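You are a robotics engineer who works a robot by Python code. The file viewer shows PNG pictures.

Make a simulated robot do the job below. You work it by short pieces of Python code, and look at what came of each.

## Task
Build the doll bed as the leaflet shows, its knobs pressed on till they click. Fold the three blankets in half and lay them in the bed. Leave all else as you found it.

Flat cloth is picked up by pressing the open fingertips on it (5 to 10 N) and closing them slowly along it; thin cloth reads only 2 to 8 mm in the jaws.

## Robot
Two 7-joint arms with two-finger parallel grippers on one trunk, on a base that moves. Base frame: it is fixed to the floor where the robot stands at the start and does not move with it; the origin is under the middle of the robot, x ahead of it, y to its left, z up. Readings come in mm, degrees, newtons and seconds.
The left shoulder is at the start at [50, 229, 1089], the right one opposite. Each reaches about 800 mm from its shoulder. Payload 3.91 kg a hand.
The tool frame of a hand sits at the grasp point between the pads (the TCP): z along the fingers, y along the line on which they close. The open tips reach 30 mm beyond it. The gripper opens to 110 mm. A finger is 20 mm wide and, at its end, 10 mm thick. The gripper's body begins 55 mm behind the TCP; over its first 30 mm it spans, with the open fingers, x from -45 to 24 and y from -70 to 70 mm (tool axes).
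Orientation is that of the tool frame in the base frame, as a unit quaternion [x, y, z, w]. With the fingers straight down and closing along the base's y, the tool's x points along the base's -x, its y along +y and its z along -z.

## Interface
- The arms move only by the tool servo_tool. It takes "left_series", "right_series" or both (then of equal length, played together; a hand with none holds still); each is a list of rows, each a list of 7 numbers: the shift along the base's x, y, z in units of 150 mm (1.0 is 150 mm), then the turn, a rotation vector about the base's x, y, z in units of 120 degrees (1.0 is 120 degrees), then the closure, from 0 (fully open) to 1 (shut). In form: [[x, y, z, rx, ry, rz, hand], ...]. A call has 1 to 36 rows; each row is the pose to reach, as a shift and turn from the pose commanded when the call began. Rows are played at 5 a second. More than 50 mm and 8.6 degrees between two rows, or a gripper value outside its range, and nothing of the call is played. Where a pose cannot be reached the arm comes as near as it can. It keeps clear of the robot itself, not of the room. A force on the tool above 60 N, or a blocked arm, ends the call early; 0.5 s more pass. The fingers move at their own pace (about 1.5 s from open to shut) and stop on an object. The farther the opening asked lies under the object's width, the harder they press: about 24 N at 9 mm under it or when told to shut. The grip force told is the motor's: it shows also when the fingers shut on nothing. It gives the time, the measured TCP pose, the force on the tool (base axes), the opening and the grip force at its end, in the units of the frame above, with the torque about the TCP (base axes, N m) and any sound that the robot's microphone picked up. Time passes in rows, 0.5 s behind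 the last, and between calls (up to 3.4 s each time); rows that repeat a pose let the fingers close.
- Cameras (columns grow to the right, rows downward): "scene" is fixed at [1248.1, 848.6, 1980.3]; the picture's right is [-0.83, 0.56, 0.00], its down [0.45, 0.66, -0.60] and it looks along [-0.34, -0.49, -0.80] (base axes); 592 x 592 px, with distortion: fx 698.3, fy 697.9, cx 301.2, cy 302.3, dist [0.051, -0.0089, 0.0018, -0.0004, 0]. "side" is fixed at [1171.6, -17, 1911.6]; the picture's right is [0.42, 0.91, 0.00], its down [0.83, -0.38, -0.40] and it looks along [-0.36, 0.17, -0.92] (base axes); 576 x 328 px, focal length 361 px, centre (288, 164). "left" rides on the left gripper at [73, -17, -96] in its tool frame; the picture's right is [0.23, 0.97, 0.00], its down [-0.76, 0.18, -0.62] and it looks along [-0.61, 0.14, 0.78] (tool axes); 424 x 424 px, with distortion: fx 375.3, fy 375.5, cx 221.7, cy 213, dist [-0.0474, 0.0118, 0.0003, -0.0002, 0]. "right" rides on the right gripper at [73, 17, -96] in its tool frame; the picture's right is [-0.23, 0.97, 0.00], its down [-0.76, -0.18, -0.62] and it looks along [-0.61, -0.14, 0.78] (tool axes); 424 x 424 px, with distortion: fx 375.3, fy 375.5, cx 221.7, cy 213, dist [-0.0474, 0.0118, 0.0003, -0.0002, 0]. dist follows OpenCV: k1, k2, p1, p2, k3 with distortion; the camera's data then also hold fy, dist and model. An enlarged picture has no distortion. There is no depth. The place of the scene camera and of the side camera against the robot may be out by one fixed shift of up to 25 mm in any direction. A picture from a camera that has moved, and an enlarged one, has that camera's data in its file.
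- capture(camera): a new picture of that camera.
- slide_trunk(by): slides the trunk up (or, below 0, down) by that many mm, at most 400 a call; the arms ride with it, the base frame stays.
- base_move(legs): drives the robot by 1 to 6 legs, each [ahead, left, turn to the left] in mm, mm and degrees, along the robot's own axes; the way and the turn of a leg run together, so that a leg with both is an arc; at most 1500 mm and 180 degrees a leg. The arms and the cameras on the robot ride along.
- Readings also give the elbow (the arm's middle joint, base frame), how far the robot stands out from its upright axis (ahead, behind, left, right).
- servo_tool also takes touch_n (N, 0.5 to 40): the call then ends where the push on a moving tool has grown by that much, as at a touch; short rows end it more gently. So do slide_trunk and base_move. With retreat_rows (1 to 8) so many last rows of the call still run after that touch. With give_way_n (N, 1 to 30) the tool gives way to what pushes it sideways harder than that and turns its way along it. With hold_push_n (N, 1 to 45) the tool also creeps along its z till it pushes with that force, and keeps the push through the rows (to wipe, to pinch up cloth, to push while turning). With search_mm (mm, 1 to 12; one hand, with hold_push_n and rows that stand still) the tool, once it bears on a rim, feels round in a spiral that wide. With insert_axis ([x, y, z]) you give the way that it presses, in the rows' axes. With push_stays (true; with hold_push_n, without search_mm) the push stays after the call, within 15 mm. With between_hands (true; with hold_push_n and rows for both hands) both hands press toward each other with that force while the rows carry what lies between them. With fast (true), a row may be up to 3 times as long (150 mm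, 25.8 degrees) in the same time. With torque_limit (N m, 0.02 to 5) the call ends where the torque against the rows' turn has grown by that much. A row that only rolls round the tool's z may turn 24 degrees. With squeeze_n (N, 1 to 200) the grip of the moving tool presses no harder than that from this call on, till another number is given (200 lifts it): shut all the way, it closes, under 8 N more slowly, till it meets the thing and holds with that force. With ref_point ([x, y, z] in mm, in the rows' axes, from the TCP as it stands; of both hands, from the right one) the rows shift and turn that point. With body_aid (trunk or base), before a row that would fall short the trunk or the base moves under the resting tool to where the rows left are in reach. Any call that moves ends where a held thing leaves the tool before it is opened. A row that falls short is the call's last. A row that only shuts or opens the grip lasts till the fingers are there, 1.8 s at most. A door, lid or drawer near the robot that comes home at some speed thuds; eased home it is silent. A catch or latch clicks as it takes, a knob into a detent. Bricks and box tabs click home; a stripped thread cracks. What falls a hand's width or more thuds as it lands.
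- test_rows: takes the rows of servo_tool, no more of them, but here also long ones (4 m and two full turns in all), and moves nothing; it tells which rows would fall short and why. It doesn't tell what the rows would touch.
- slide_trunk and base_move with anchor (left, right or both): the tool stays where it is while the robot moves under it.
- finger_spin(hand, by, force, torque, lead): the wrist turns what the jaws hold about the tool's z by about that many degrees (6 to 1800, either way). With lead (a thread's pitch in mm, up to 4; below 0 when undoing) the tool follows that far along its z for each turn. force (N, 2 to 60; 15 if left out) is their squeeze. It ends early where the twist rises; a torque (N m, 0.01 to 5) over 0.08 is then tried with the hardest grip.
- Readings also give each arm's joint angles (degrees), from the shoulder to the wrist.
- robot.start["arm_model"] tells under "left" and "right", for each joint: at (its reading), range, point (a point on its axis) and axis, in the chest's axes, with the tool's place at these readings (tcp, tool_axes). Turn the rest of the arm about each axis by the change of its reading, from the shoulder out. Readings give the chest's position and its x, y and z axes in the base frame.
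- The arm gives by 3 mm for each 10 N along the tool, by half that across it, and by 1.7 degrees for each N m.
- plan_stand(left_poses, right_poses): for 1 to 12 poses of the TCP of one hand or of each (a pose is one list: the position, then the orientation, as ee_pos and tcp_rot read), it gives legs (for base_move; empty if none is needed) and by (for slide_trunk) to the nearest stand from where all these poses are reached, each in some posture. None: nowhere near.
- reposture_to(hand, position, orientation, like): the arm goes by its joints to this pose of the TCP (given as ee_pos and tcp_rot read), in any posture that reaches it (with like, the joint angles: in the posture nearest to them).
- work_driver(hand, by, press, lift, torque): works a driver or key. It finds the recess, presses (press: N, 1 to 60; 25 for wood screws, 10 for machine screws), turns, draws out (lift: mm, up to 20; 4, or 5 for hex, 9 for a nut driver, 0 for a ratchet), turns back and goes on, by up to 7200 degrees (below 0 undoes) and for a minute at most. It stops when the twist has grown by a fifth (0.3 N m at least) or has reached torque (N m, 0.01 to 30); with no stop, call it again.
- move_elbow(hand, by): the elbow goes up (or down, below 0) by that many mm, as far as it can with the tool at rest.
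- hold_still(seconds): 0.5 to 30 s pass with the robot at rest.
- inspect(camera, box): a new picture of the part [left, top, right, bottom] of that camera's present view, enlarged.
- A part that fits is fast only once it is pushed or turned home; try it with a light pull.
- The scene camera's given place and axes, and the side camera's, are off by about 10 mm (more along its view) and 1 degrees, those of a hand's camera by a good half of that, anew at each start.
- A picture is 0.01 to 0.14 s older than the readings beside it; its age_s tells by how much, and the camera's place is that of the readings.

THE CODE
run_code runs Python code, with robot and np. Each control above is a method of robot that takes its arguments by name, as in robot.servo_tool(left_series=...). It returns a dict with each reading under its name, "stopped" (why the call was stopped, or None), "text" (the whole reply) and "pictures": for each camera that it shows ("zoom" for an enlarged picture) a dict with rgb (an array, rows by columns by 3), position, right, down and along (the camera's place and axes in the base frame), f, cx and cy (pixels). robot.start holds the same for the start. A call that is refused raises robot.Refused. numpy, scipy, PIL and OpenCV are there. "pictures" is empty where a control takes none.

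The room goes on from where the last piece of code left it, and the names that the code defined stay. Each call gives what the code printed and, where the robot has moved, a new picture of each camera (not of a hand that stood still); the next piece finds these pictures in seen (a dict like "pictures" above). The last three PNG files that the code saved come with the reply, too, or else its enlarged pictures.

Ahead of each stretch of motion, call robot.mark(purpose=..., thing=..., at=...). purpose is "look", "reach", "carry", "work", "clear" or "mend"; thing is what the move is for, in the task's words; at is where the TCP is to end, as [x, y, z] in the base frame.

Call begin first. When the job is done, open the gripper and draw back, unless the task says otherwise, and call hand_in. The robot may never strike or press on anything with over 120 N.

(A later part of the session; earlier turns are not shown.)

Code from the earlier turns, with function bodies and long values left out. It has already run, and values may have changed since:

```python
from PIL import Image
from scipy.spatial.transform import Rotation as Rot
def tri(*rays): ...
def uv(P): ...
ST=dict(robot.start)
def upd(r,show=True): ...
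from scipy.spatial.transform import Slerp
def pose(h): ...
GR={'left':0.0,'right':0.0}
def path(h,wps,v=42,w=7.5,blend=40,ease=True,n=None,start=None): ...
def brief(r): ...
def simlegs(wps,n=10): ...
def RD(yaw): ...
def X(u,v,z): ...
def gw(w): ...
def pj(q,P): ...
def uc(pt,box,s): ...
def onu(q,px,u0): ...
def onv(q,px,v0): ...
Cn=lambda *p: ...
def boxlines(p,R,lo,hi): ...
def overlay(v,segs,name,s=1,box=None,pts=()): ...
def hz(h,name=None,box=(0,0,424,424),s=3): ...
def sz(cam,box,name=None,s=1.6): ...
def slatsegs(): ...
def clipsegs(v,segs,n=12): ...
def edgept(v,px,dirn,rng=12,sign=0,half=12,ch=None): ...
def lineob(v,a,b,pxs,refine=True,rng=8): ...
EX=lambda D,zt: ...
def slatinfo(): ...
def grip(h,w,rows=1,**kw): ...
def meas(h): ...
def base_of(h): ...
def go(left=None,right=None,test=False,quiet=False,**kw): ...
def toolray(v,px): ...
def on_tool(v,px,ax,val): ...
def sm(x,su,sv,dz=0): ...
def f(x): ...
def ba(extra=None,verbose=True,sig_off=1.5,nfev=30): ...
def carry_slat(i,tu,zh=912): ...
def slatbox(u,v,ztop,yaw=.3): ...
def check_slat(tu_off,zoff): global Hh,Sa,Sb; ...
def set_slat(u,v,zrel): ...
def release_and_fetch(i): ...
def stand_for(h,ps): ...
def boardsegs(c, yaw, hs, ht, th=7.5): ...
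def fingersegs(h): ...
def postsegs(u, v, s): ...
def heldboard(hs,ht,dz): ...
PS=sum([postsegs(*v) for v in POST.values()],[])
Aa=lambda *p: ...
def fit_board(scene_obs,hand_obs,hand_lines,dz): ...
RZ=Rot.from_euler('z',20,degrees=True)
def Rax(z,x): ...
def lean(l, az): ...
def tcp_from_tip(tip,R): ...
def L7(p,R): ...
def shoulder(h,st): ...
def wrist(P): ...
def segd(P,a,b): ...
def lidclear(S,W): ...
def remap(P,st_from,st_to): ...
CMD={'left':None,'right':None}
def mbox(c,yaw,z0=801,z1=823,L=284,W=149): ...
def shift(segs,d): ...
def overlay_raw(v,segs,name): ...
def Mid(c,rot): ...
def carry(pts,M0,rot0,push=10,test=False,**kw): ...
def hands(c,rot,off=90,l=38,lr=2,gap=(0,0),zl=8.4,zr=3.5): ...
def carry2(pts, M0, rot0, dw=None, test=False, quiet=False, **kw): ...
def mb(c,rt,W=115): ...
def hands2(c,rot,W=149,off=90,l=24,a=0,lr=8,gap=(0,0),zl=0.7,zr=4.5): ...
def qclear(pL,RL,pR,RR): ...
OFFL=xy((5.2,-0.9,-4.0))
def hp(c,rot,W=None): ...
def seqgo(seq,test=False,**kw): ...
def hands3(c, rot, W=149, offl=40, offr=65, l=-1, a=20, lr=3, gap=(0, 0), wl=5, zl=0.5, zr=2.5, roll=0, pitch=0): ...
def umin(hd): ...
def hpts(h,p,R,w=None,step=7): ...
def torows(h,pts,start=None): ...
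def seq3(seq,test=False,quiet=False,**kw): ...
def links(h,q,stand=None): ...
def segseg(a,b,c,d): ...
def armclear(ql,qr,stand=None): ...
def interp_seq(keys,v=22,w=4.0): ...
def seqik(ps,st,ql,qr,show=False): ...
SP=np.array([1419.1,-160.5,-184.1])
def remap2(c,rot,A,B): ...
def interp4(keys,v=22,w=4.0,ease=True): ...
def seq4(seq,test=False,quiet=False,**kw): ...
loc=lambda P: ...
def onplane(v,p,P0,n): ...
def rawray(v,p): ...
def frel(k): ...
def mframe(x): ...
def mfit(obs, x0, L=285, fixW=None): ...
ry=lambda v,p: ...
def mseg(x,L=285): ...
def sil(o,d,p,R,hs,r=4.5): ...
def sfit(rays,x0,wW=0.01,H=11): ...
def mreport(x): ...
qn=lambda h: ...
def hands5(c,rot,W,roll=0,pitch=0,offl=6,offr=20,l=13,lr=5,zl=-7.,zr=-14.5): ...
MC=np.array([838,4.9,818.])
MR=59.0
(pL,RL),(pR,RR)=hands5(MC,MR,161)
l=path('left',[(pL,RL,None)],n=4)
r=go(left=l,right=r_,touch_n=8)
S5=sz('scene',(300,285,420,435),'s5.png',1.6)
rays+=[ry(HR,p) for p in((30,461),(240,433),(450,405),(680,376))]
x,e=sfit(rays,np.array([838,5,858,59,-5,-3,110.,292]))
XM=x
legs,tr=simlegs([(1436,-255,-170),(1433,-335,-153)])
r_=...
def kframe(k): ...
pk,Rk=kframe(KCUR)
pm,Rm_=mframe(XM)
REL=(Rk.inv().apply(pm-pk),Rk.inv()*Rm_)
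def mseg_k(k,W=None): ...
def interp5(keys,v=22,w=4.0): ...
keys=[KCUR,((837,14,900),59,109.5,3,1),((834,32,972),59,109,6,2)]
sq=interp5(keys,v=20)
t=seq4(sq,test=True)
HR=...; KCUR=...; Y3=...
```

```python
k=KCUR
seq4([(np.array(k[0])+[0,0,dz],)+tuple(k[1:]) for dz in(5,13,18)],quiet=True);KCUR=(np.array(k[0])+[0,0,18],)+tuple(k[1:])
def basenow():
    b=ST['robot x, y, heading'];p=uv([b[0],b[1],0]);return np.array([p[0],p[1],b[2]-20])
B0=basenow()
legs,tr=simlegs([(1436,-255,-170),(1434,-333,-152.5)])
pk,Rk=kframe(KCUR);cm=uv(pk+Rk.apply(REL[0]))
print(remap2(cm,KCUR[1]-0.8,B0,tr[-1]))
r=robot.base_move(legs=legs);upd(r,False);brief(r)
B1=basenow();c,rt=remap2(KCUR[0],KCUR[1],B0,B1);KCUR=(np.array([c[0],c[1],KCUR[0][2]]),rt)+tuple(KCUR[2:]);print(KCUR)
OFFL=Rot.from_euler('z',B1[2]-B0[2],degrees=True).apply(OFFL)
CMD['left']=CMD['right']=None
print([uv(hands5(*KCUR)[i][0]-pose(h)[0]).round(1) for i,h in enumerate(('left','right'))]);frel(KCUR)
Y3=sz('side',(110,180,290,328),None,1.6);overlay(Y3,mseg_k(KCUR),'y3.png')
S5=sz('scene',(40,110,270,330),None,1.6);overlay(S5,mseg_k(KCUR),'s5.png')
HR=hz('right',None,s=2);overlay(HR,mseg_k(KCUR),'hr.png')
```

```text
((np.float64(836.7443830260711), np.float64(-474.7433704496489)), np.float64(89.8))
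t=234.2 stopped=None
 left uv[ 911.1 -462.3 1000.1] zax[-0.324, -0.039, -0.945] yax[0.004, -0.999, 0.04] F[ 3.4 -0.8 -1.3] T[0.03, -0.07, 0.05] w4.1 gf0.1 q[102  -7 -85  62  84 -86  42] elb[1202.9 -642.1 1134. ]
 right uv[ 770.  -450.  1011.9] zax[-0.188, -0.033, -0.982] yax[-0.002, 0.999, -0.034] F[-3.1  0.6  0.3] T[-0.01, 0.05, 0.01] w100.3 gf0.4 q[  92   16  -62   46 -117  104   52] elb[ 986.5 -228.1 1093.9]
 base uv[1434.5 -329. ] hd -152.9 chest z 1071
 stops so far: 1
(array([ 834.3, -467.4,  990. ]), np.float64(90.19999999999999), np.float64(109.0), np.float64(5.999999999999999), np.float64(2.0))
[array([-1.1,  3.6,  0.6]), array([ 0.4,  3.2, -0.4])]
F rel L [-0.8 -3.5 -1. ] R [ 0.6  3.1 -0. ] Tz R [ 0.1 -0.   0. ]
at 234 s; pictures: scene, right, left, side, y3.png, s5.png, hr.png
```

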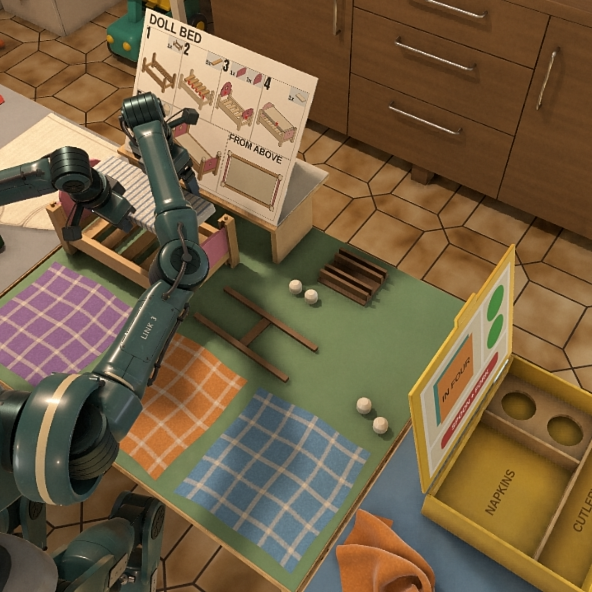

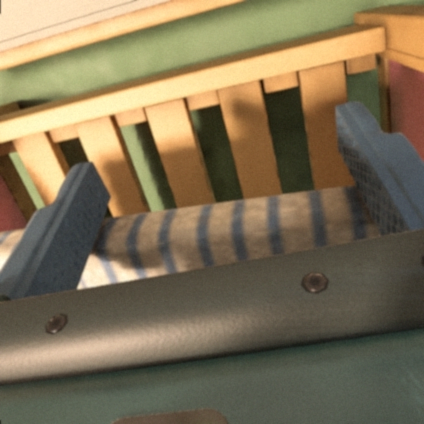

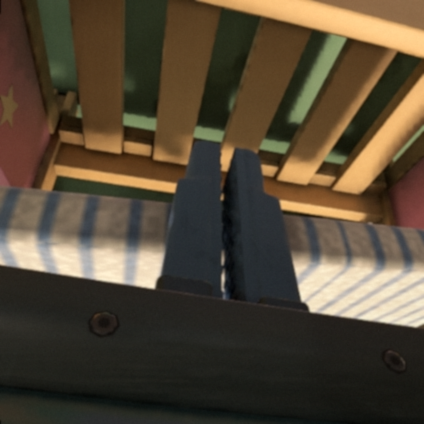

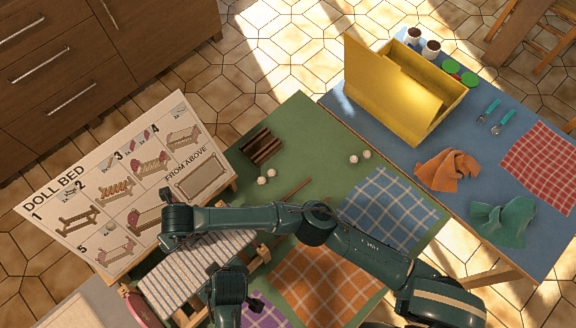

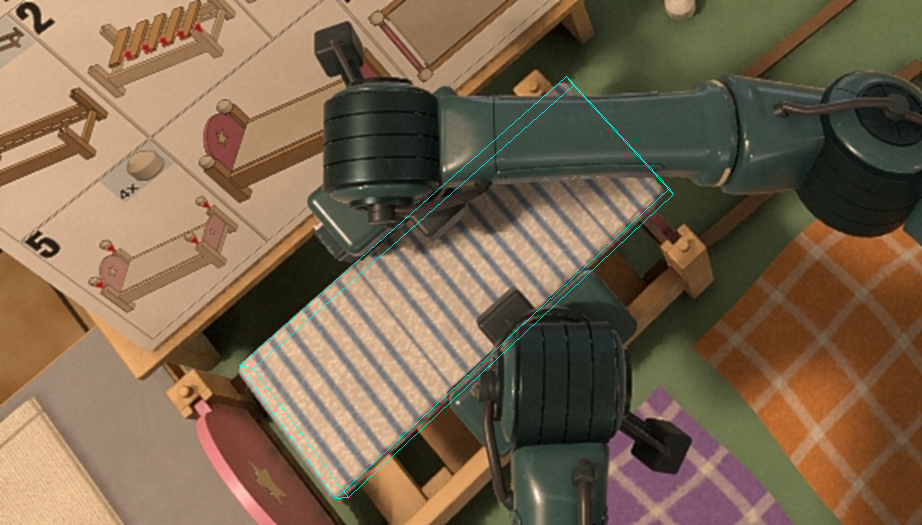

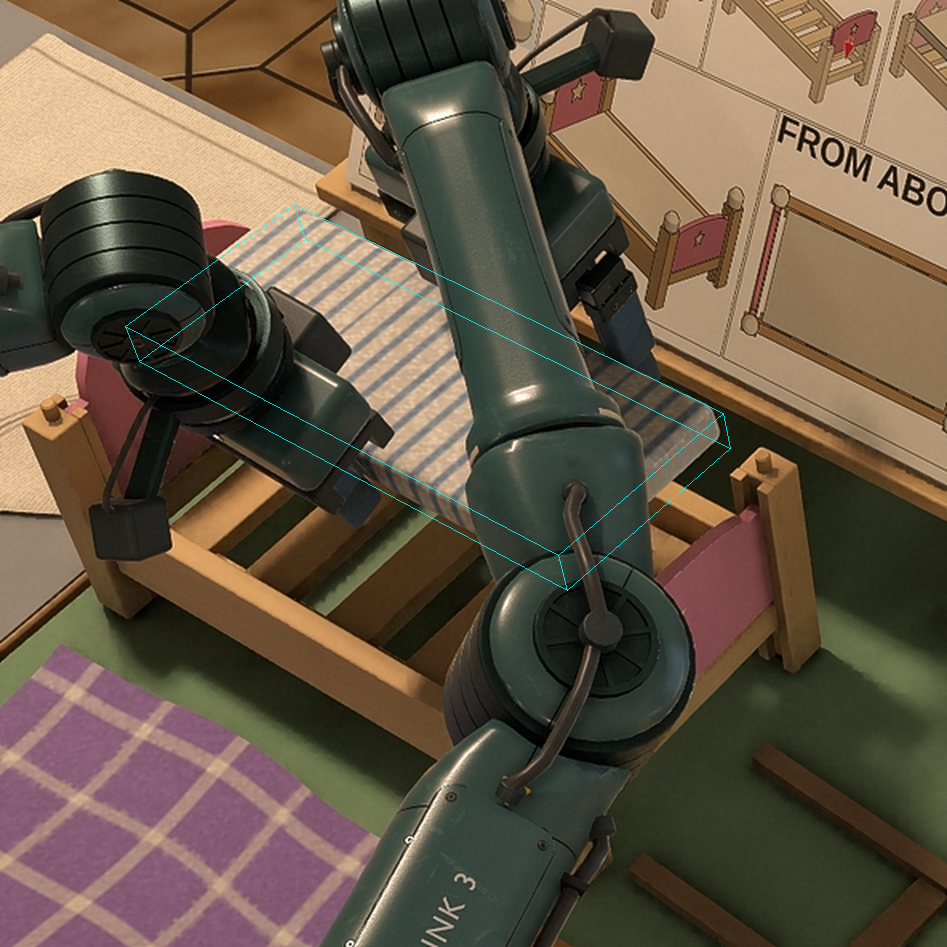

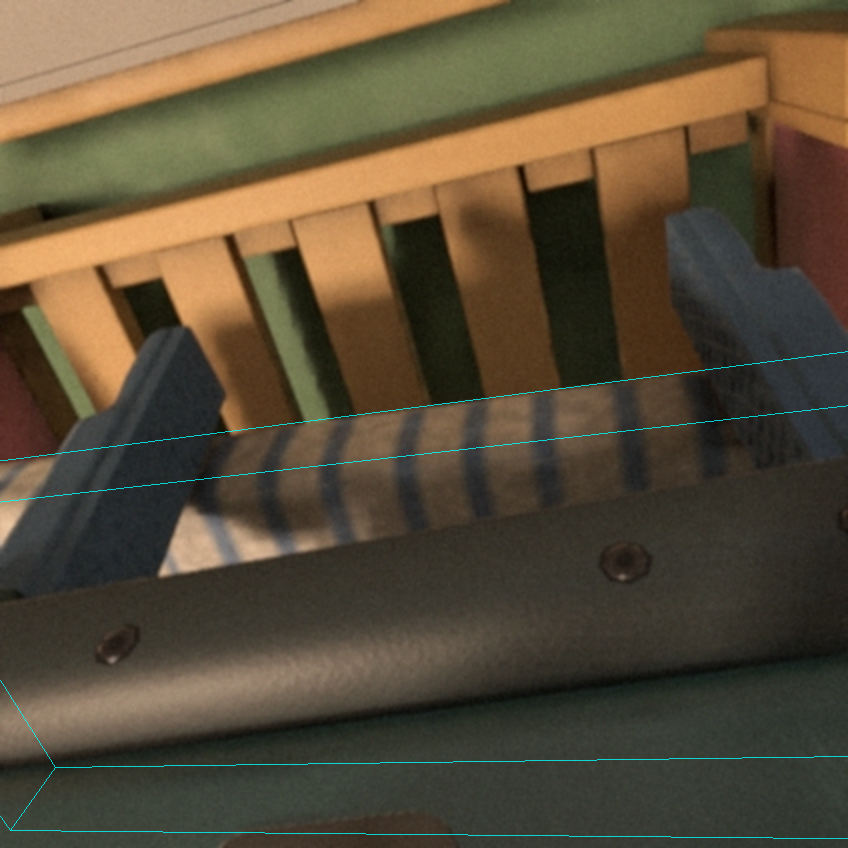

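```python
KCUR=(KCUR[0]+np.array([0.3,-3.4,0]),)+tuple(KCUR[1:])
def mcen(k):
    pk,Rk=kframe(k);return uv(pk+Rk.apply(REL[0]+REL[1].apply([0,0,11]))),(RZ.inv()*Rk*REL[1]).as_euler('ZYX',degrees=True).round(1)
print(mcen(KCUR))
KT=(np.array([830.,-498.5,902]),91.0,109,4,1.5)
c,_=mcen(KT);KT=(KT[0]+np.array([831.8-c[0],-498.5-c[1],0]),)+KT[1:];print(KT,mcen(KT))
for (p,R),w,o in zip(hands5(*KT),(4,100),(OFFL,0)):
    print([uv(p-o+R.apply([x,y,30])).round(1).tolist() for x in(-10,10) for y in(-w/2-10,w/2+10)])
print([uv(p).round().tolist() for s in mseg_k(KT)[:12:1] for p in s[:1]])
keys=[KCUR,(np.array([KT[0][0]+1,KT[0][1]+2,972]),90.8,109,5.5,1.8),KT]
sq=interp5(keys,v=16)
t=seq4(sq+[(KT[0],KT[1],160,KT[3],KT[4])],test=True)
if 'every row' in t['text']:
    seq4(sq);KCUR=sq[-1];frel(KCUR)
    Y3=sz('side',(110,195,290,328),None,1.6);overlay(Y3,mseg_k(KCUR)+PS if isinstance(PS,list) else mseg_k(KCUR),'y3.png')
    S5=sz('scene',(40,130,260,330),None,1.6);overlay(S5,mseg_k(KCUR),'s5.png')
    HR=hz('right',None,s=2);overlay(HR,mseg_k(KCUR)+[(X(753.5,-646,883),X(753.5,-350,883)),(X(739.5,-646,883),X(739.5,-350,883))],'hr.png')
```

```text
(array([ 836.2, -470.7,  999.1]), array([88.8, -3.9, -1.7]))
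(array([ 830.5, -498.5,  902. ]), 91.0, 109, 4, 1.5) (array([ 831.8, -498.5,  911.2]), array([89.8, -4.4, -3.7]))
[[882.1, -479.8, 893.1], [882.5, -503.8, 893.8], [901.2, -479.7, 887.3], [901.6, -503.7, 887.9]]
[[771.9, -539.8, 891.8], [769.8, -419.9, 888.6], [752.2, -540.1, 894.9], [750.1, -420.2, 891.8]]
[[888.0, -641.0, 893.0], [888.0, -641.0, 893.0], [888.0, -641.0, 893.0], [886.0, -643.0, 915.0], [886.0, -643.0, 915.0], [776.0, -640.0, 885.0], [776.0, -640.0, 885.0], [775.0, -642.0, 907.0], [889.0, -355.0, 915.0], [889.0, -355.0, 915.0], [887.0, -357.0, 937.0], [777.0, -354.0, 908.0]]
10 every row is in reach
t=236.4 stopped=None
 left uv[ 905.8 -489.3  915.1] zax[-0.292, -0.028, -0.956] yax[0.013, -1.0, 0.026] F[ 3.3 -0.3 -1.1] T[0.03, -0.04, 0.03] w4.1 gf0.1 q[ 93  -4 -90  64  81 -80  42] elb[1203.  -662.1 1088.9]
 right uv[ 765.5 -479.6  921.3] zax[-0.159, -0.032, -0.987] yax[-0.019, 0.999, -0.029] F[-3.   0.1  0.2] T[-0.01, 0.01, -0.02] w100.3 gf0.7 q[  86   11  -65   39 -118   94   50] elb[ 993.4 -253.  1057. ]
 base uv[1434.5 -329.1] hd -152.9 chest z 1071
 left joints allow a turn about the tool's z of: [210.0, -130.0] | right joints allow a turn about the tool's z of: [130.0, -220.0] | stops so far: 1
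F rel L [-0.4 -3.3 -0.9] R [ 0.2  3.  -0. ] Tz R [ 0.  0. -0.]
at 236 s; pictures: scene, right, left, side, y3.png, s5.png, hr.png
```

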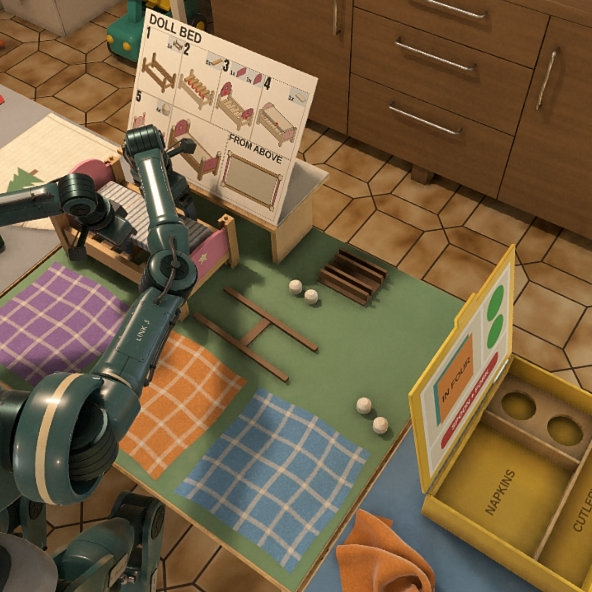

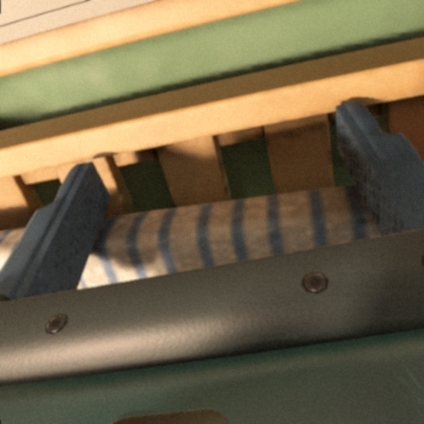

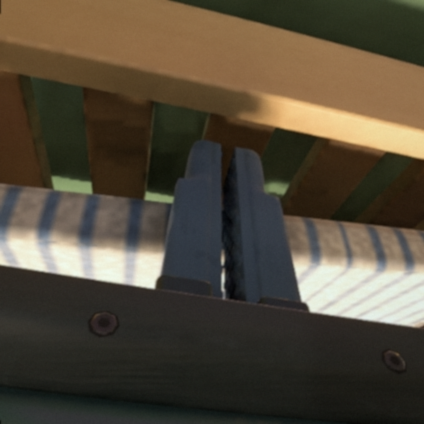

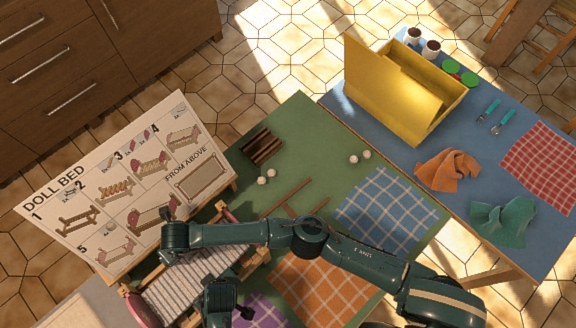

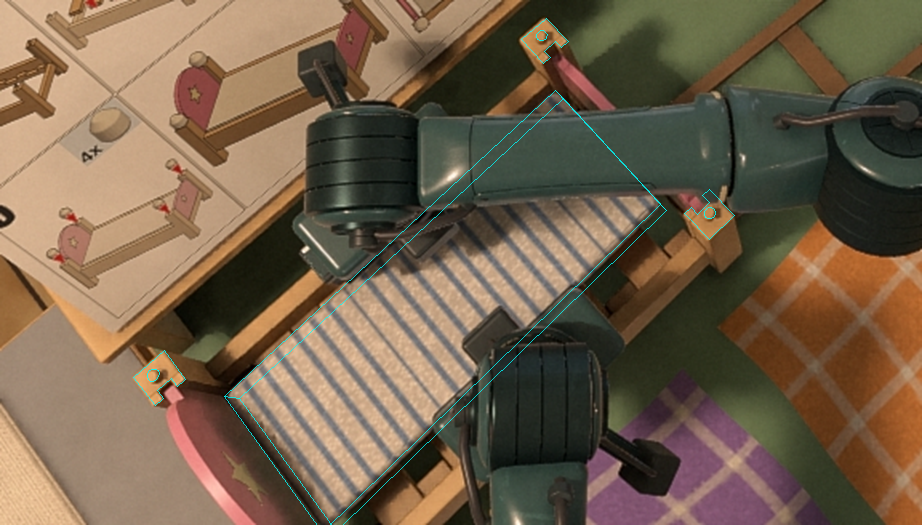

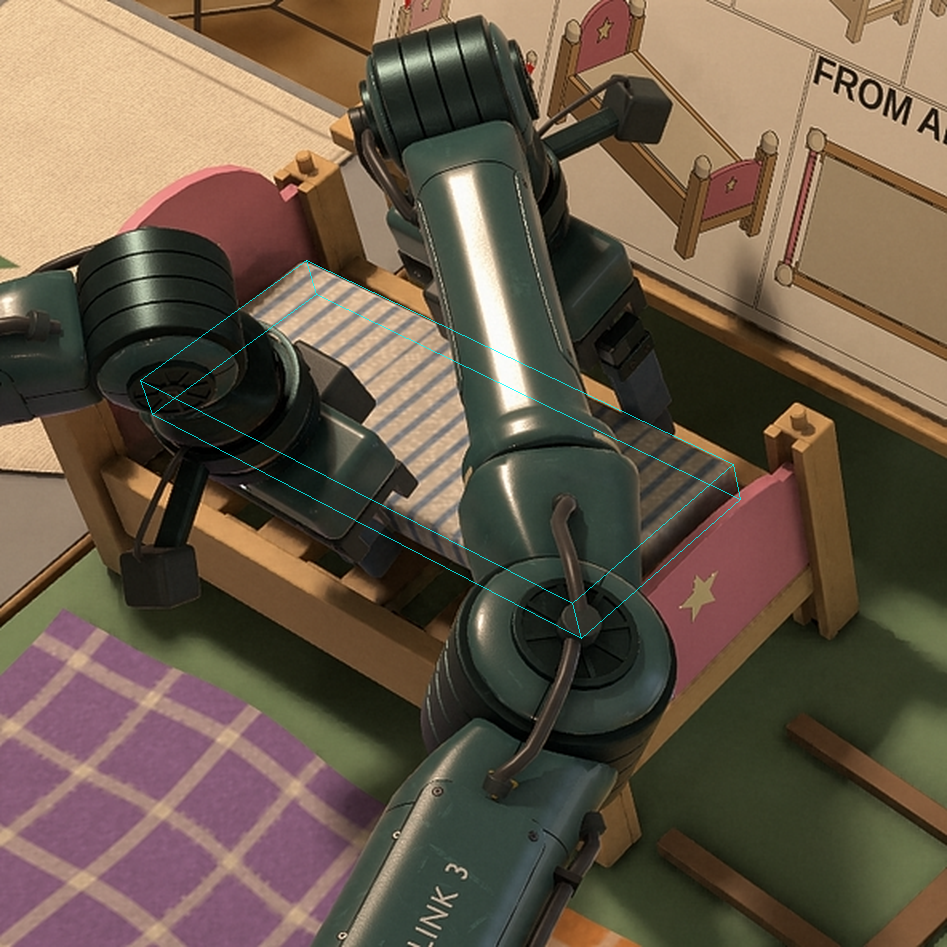

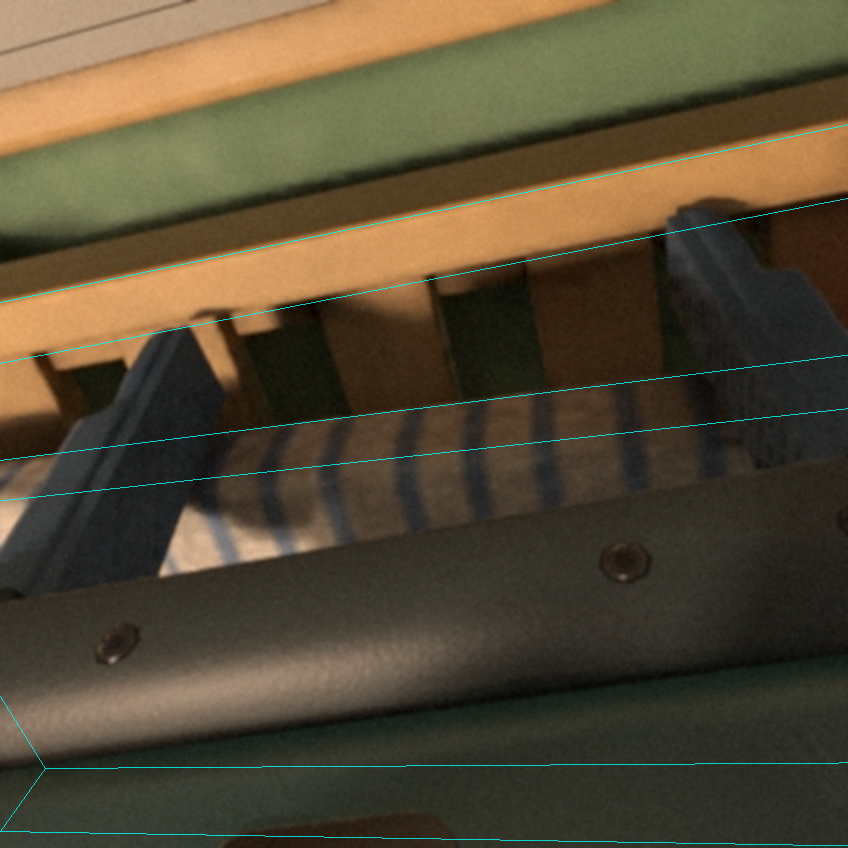

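```python
L=[];R_=[]
for W,ex in((114,0),(124,.8),(137,2),(150,3.2),(158,4)):
    (a,Ra),(b,Rb)=hands5(KCUR[0]+[0,0,ex*.4],KCUR[1],W,KCUR[3],KCUR[4])
    tip=b+Rb.apply([0,0,30]);Rb2=RZ*Rot.from_euler('y',ex,degrees=True)*RZ.inv()*Rb;b=tip-Rb2.apply([0,0,30])
    L.append((a,Ra,GR['left']));R_.append((b,Rb2,GR['right']))
def leafd(P):
    U=np.array([uv(p) for p in P]);m=(U[:,1]>-690)&(U[:,1]<-235)
    if not m.any(): return 999
    U=U[m];n=np.array([259,151.]);n/=np.linalg.norm(n);return round(float(((U[:,0]-700)*n[0]+(U[:,2]-935)*n[1]).min()),1)
print([leafd(hpts('right',b,Rb)) for b,Rb,_ in R_])
robot.mark(purpose='clear',thing='mattress',at=[float(x) for x in R_[-1][0]])
go(left=L,right=R_);CMD['left']=CMD['right']=None
Y3=sz('side',(110,195,290,328),'y3.png',1.6)
S5=sz('scene',(40,130,260,330),'s5.png',1.6)
HR=hz('right','hr.png',s=2);HL=hz('left',None,s=2)
```

```text
[29.8, 27.9, 25.9, 23.9, 22.8]
t=237.9 stopped=None
 left uv[ 929.  -489.2  915.4] zax[-0.297, -0.027, -0.954] yax[0.013, -1.0, 0.024] F[-0.2 -0.5 -0.4] T[0.02, 0.01, 0.02] w4.1 gf0.1 q[ 93   0 -90  72  80 -80  47] elb[1211.6 -682.7 1089. ]
 right uv[ 744.2 -481.2  924.2] zax[-0.224, -0.027, -0.974] yax[-0.022, 0.999, -0.023] F[ 0.2 -0.2 -0.3] T[0.02, 0.06, 0.01] w100.1 gf0.0 q[  87    8  -66   32 -120   90   46] elb[ 998.2 -266.4 1065.1]
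 base uv[1434.5 -329.1] hd -152.9 chest z 1071
 left joints allow a turn about the tool's z of: [220.0, -130.0] | right joints allow a turn about the tool's z of: [130.0, -220.0] | stops so far: 1
at 238 s; pictures: scene, right, left, side, y3.png, s5.png, hr.png
```

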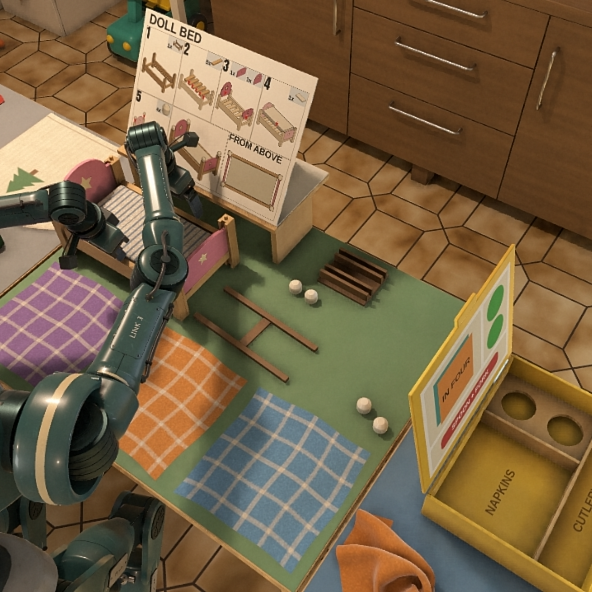

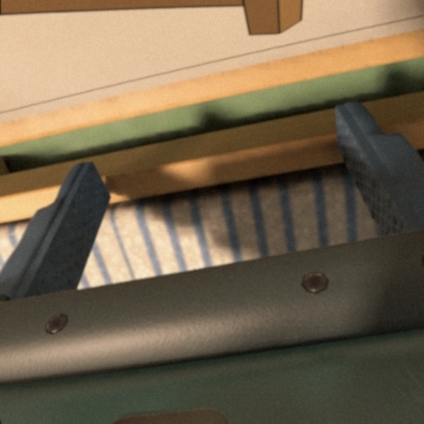

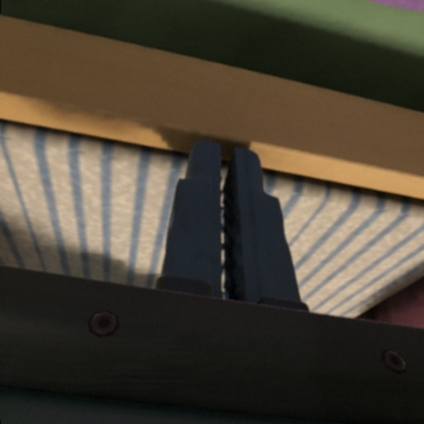

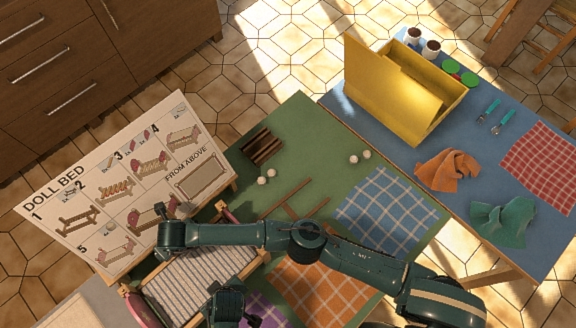

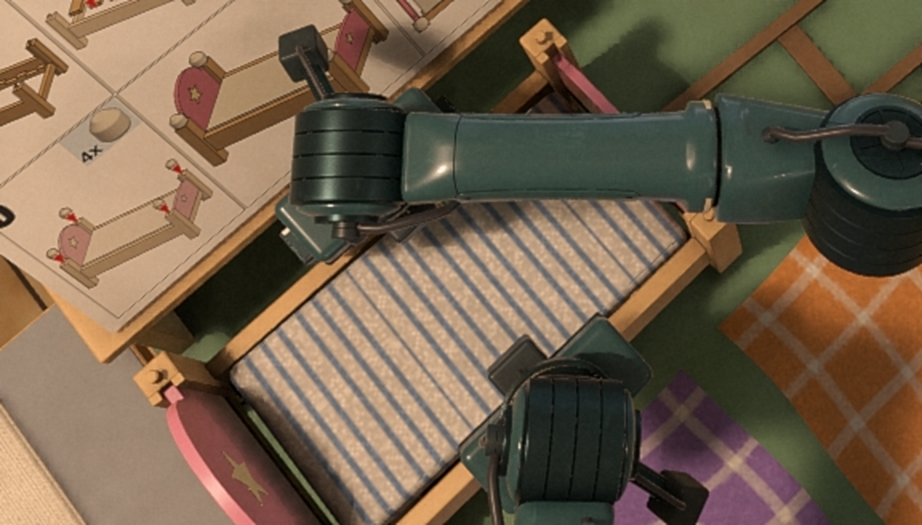

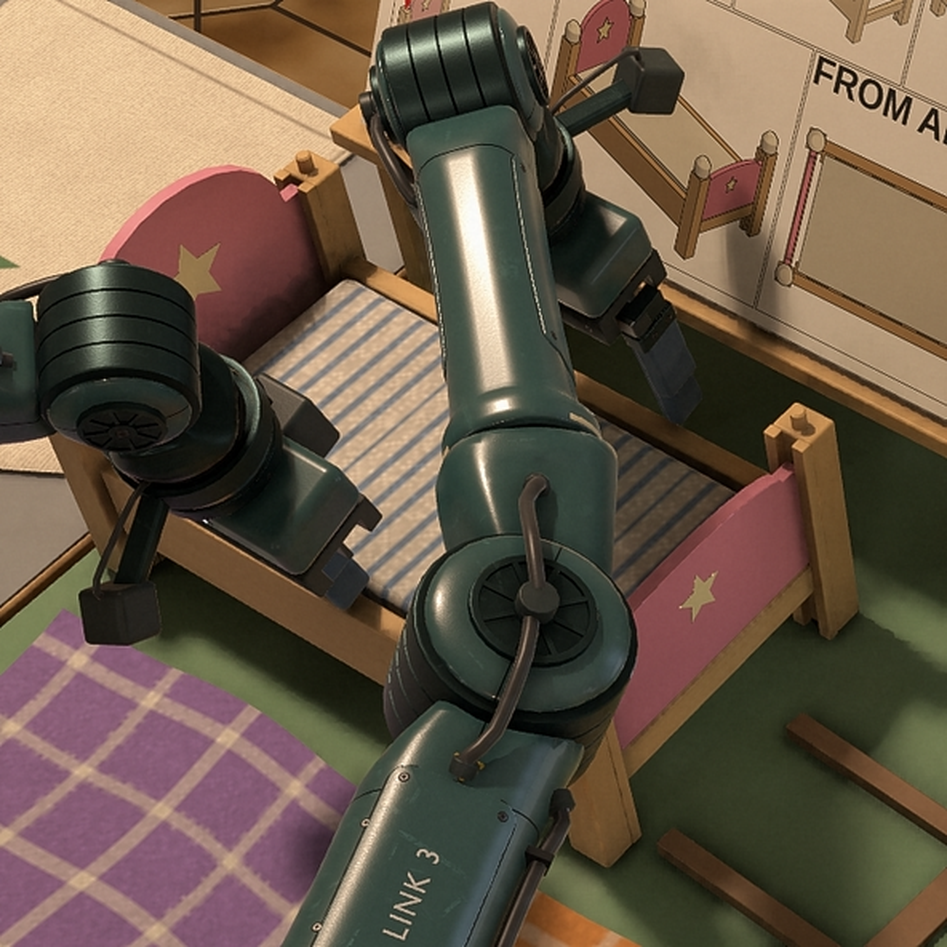

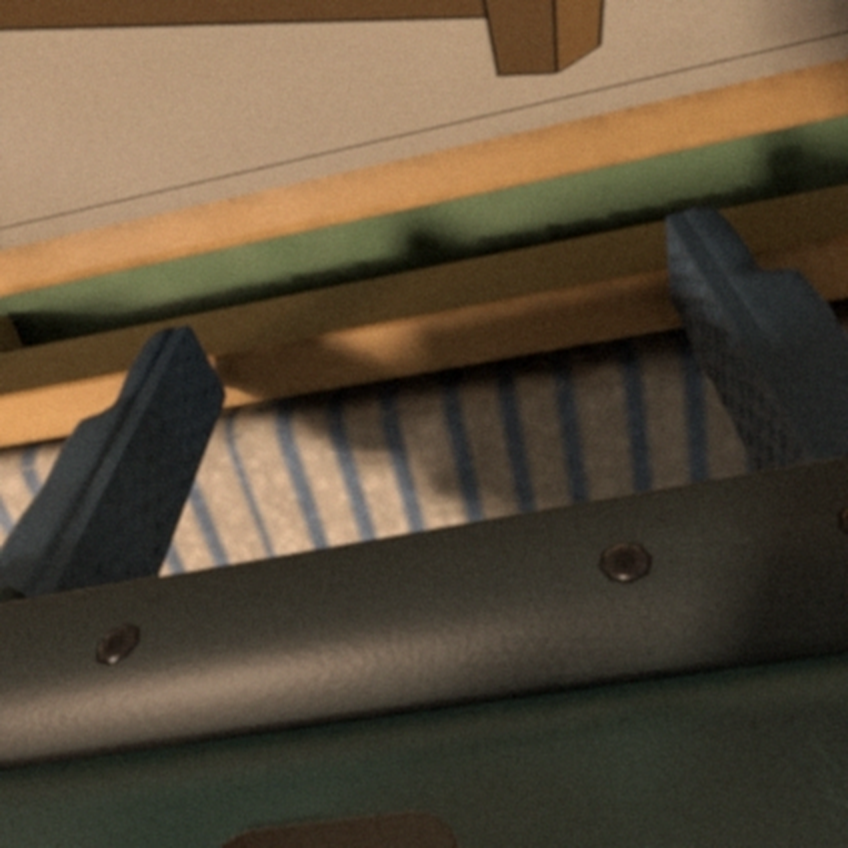

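```python
K12=sz('scene',(280,268,330,318),'k12.png',1.4);K34=sz('scene',(345,388,400,443),'k34.png',1.4)
Y12=sz('side',(250,163,284,190),None,1.2);Y34=sz('side',(342,143,376,170),None,1.2)
im=Image.new('RGB',(Y12['rgb'].shape[1],Y12['rgb'].shape[0]*2));im.paste(Image.fromarray(Y12['rgb']),(0,0));im.paste(Image.fromarray(Y34['rgb']),(0,Y12['rgb'].shape[0]));im.save('y.png');print(Y12['rgb'].shape)
```

```text
(394, 691, 3)
at 238 s; pictures: k12.png, k34.png, y.png
```

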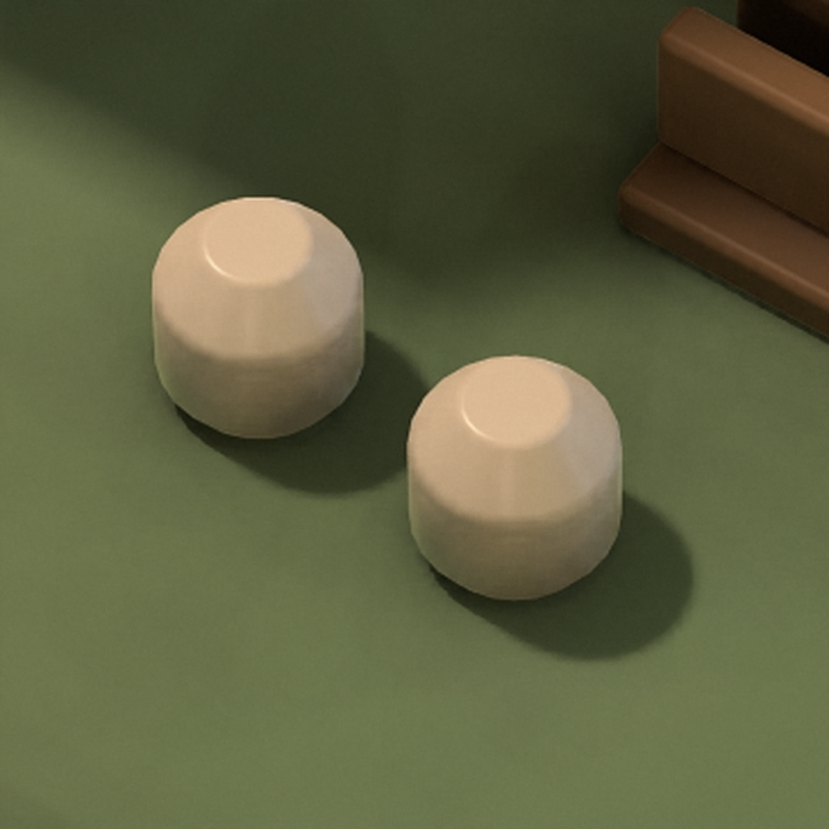

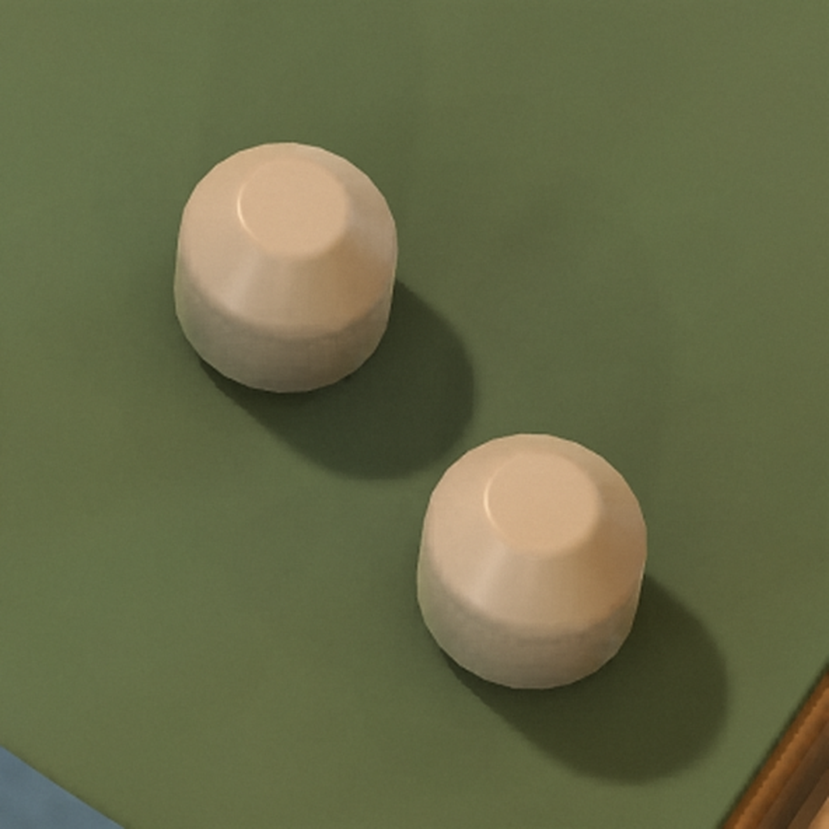

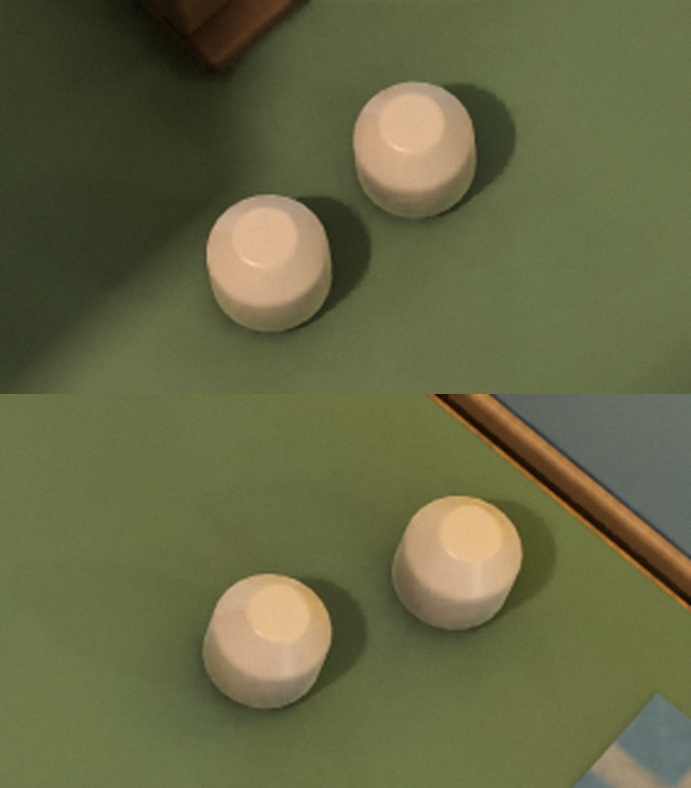

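```python
KN={}
for nm,A_,ps,B_,py in [('k1',K12,(258,241),Y12,(265,237)),('k2',K12,(516,403),Y12,(411,123)),('k3',K34,(293,207),Y34,(279,612-394)),('k4',K34,(542,502),Y34,(470,532-394))]:
    P,e=tri(ry(A_,ps),ry(B_,py));KN[nm]=uv(P);print(nm,uv(P),e)
def circ(c,r,R=None,n=24):
    a=np.linspace(0,2*np.pi,n+1);P=np.stack([r*np.cos(a),r*np.sin(a),0*a],1)
    if R is not None: P=R.apply(P)
    P=P+c;return [(P[i],P[i+1]) for i in range(n)]
def knobsegs(b,R=None):
    z=np.array([0,0,1.]) if R is None else R.apply([0,0,1.])
    return circ(b,13.9,R)+circ(b+z*16,13.9,R)+circ(b+z*25,7,R)
overlay(K12,sum([knobsegs(X(KN[k][0],KN[k][1],801)) for k in('k1','k2')],[]),'k12.png')
overlay(K34,sum([knobsegs(X(KN[k][0],KN[k][1],801)) for k in('k3','k4')],[]),'k34.png')
Image.fromarray(robot.start['pictures']['scene']['rgb']).resize((900,900)).save('st.png')
```

```text
k1 [ 729.1 -180.5  826.5] [0.4, 0.4]
k2 [ 731.7 -138.9  826.1] [0.3, 0.3]
k3 [887.5  88.1 827.4] [0.2, 0.2]
k4 [904.6 134.1 827.5] [0.1, 0.1]
at 238 s; pictures: k12.png, k34.png, st.png
```

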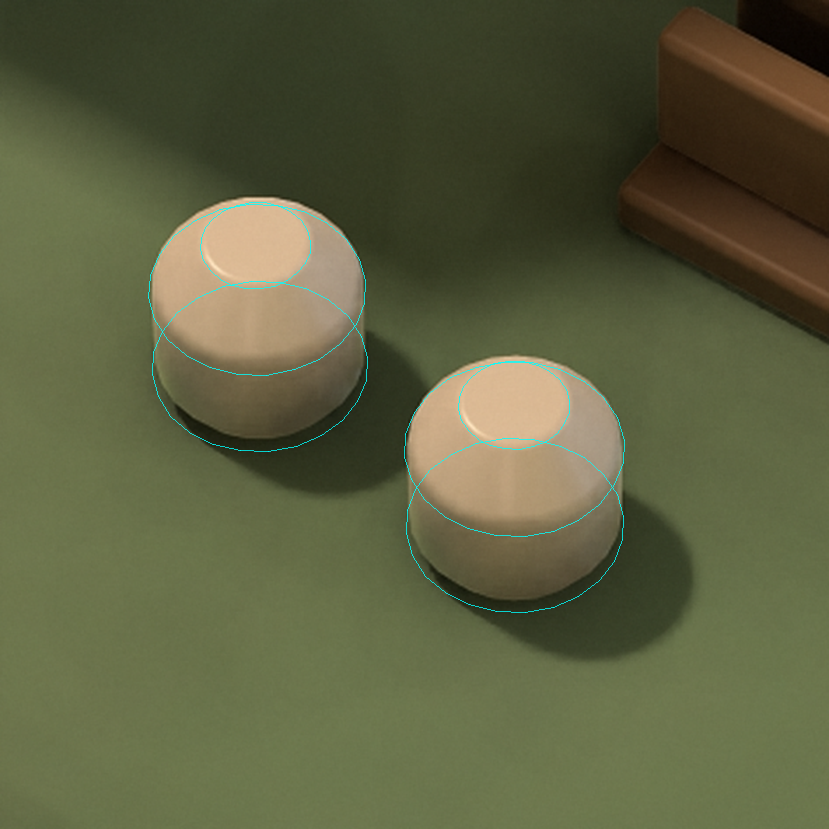

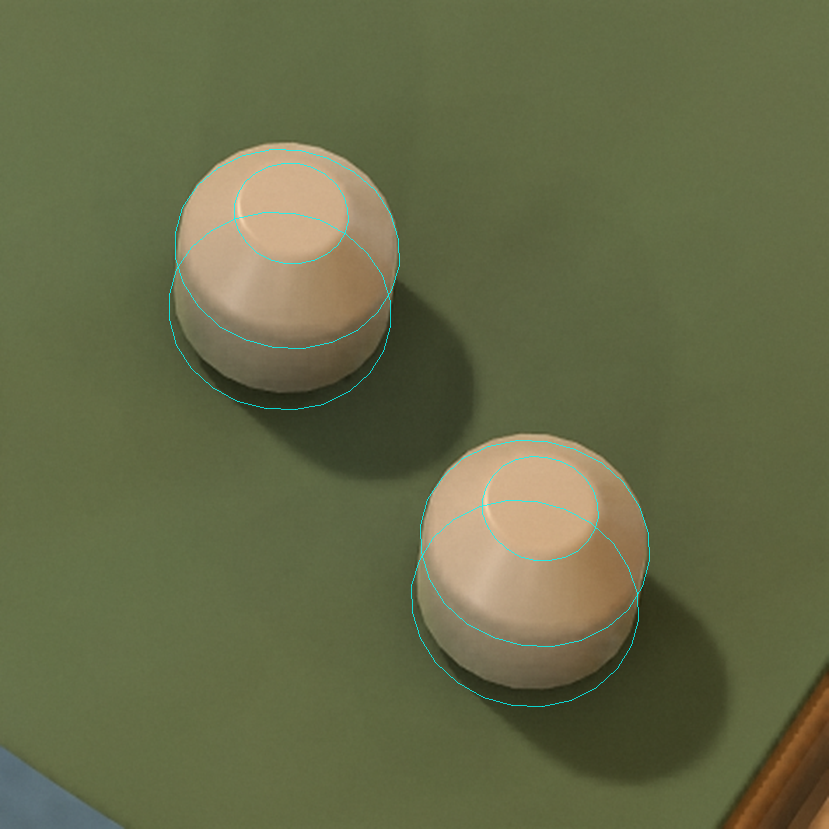

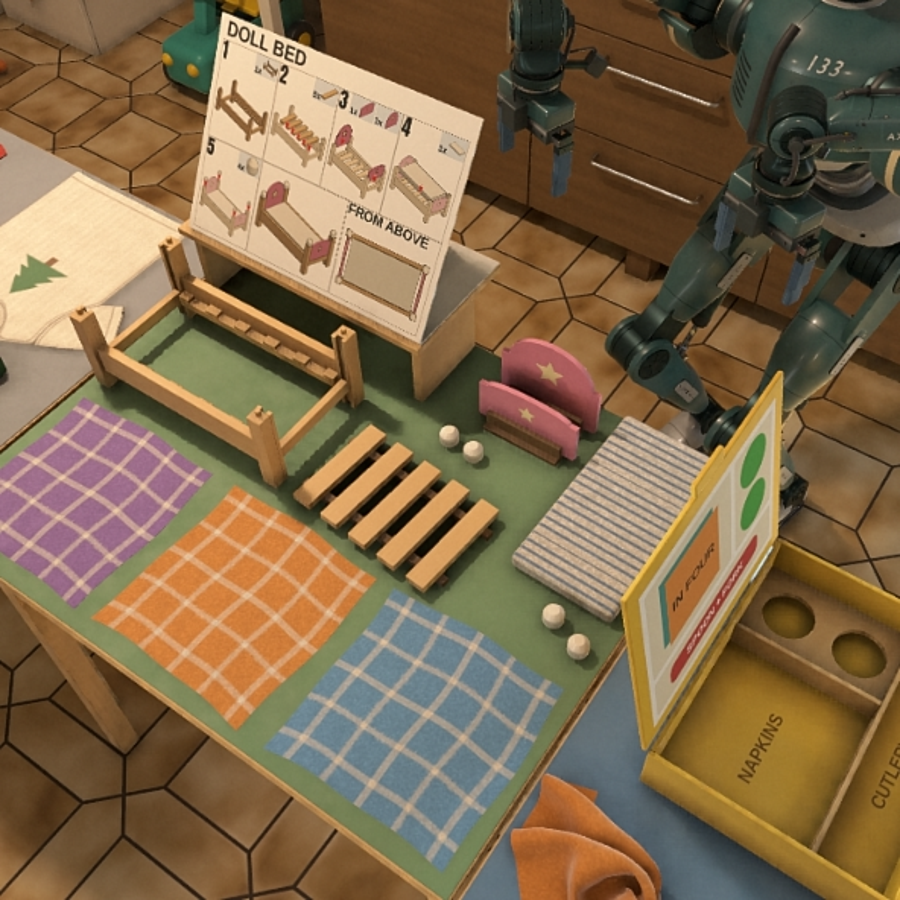

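```python
def leafd(P):
    U=(RZ.inv().apply(P));n=np.array([259,151.]);n/=np.linalg.norm(n)
    d=(U[:,0]-700)*n[0]+(U[:,2]-935)*n[1]
    d=np.where(U[:,2]<935,np.minimum(U[:,0]-707,999),d)
    dv=np.maximum(0,np.maximum(U[:,1]+244,-682-U[:,1]))
    return round(float(np.where(dv>0,np.hypot(np.maximum(d,0),dv),d).min()))
def chk(h,pts): return min(leafd(hpts(h,p,R,110*(1-g),step=10)) for p,R,g in pts)
WK=gw(43);ZK=835.5
k=KN['k1'];Rk1=RD(-90)
pr,Rr=pose('right');pl,Rl=pose('left')
Rv=RD(0)
r_=path('right',[(X(775,-470,1000),Slerp([0,1],Rot.concatenate([Rr,Rv]))(.5)*Rot.from_euler('z',8,degrees=True),gw(85)),(X(770,-300,1010),RD(-50),gw(60)),(X(k[0],k[1]+4,945),RD(-87),WK),(X(k[0],k[1],885),Rk1,WK)],blend=40)
l=path('left',[(X(950,-495,975),None,gw(10)),(X(1090,-600,1060),RD(180),gw(40))],n=len(r_)-5,blend=30)
print(len(r_),chk('right',r_),min(uv(p)[2] for p,R,g in r_ if -370<uv(p)[1]<-290))
t=go(left=l,right=r_,test=True)
if 'every row' in t['text']:
    robot.mark(purpose='reach',thing='knob',at=[float(x) for x in X(k[0],k[1],ZK)])
    go(left=l,right=r_)
    HR=hz('right',None,s=2);overlay(HR,knobsegs(X(k[0],k[1],801))+fingersegs('right'),'hr.png')
    Y3=sz('side',(110,190,290,328),'y3.png',1.6)
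    S5=sz('scene',(40,130,260,330),'s5.png',1.6)
```

```text
16 13 1005.9263166237326
16 every row is in reach
t=241.6 stopped=None
 left uv[1090.5 -599.4 1060.3] zax[-0.001, -0.004, -1.0] yax[0.007, -1.0, 0.004] F[-0.3 -0.1 -0.3] T[0.02, -0.04, 0.01] w38.9 gf0.1 q[ 110   26  -83   94  110 -104   44] elb[1311.8 -787.  1172. ]
 right uv[ 729.1 -179.5  884.5] zax[-0.004, 0.002, -1.0] yax[1.0, -0.006, -0.004] F[-0.1 -0.1  0.1] T[0.03, -0.01, -0.01] w42.0 gf0.1 q[  82   51  -73   56 -100   96  121] elb[ 995.6  -41.9 1047.2]
 base uv[1434.6 -329.1] hd -152.9 chest z 1071
 left joints allow a turn about the tool's z of: [220.0, -160.0] | right joints allow a turn about the tool's z of: [50.0, -290.0] | stops so far: 1
at 242 s; pictures: scene, right, left, side, hr.png, y3.png, s5.png
```

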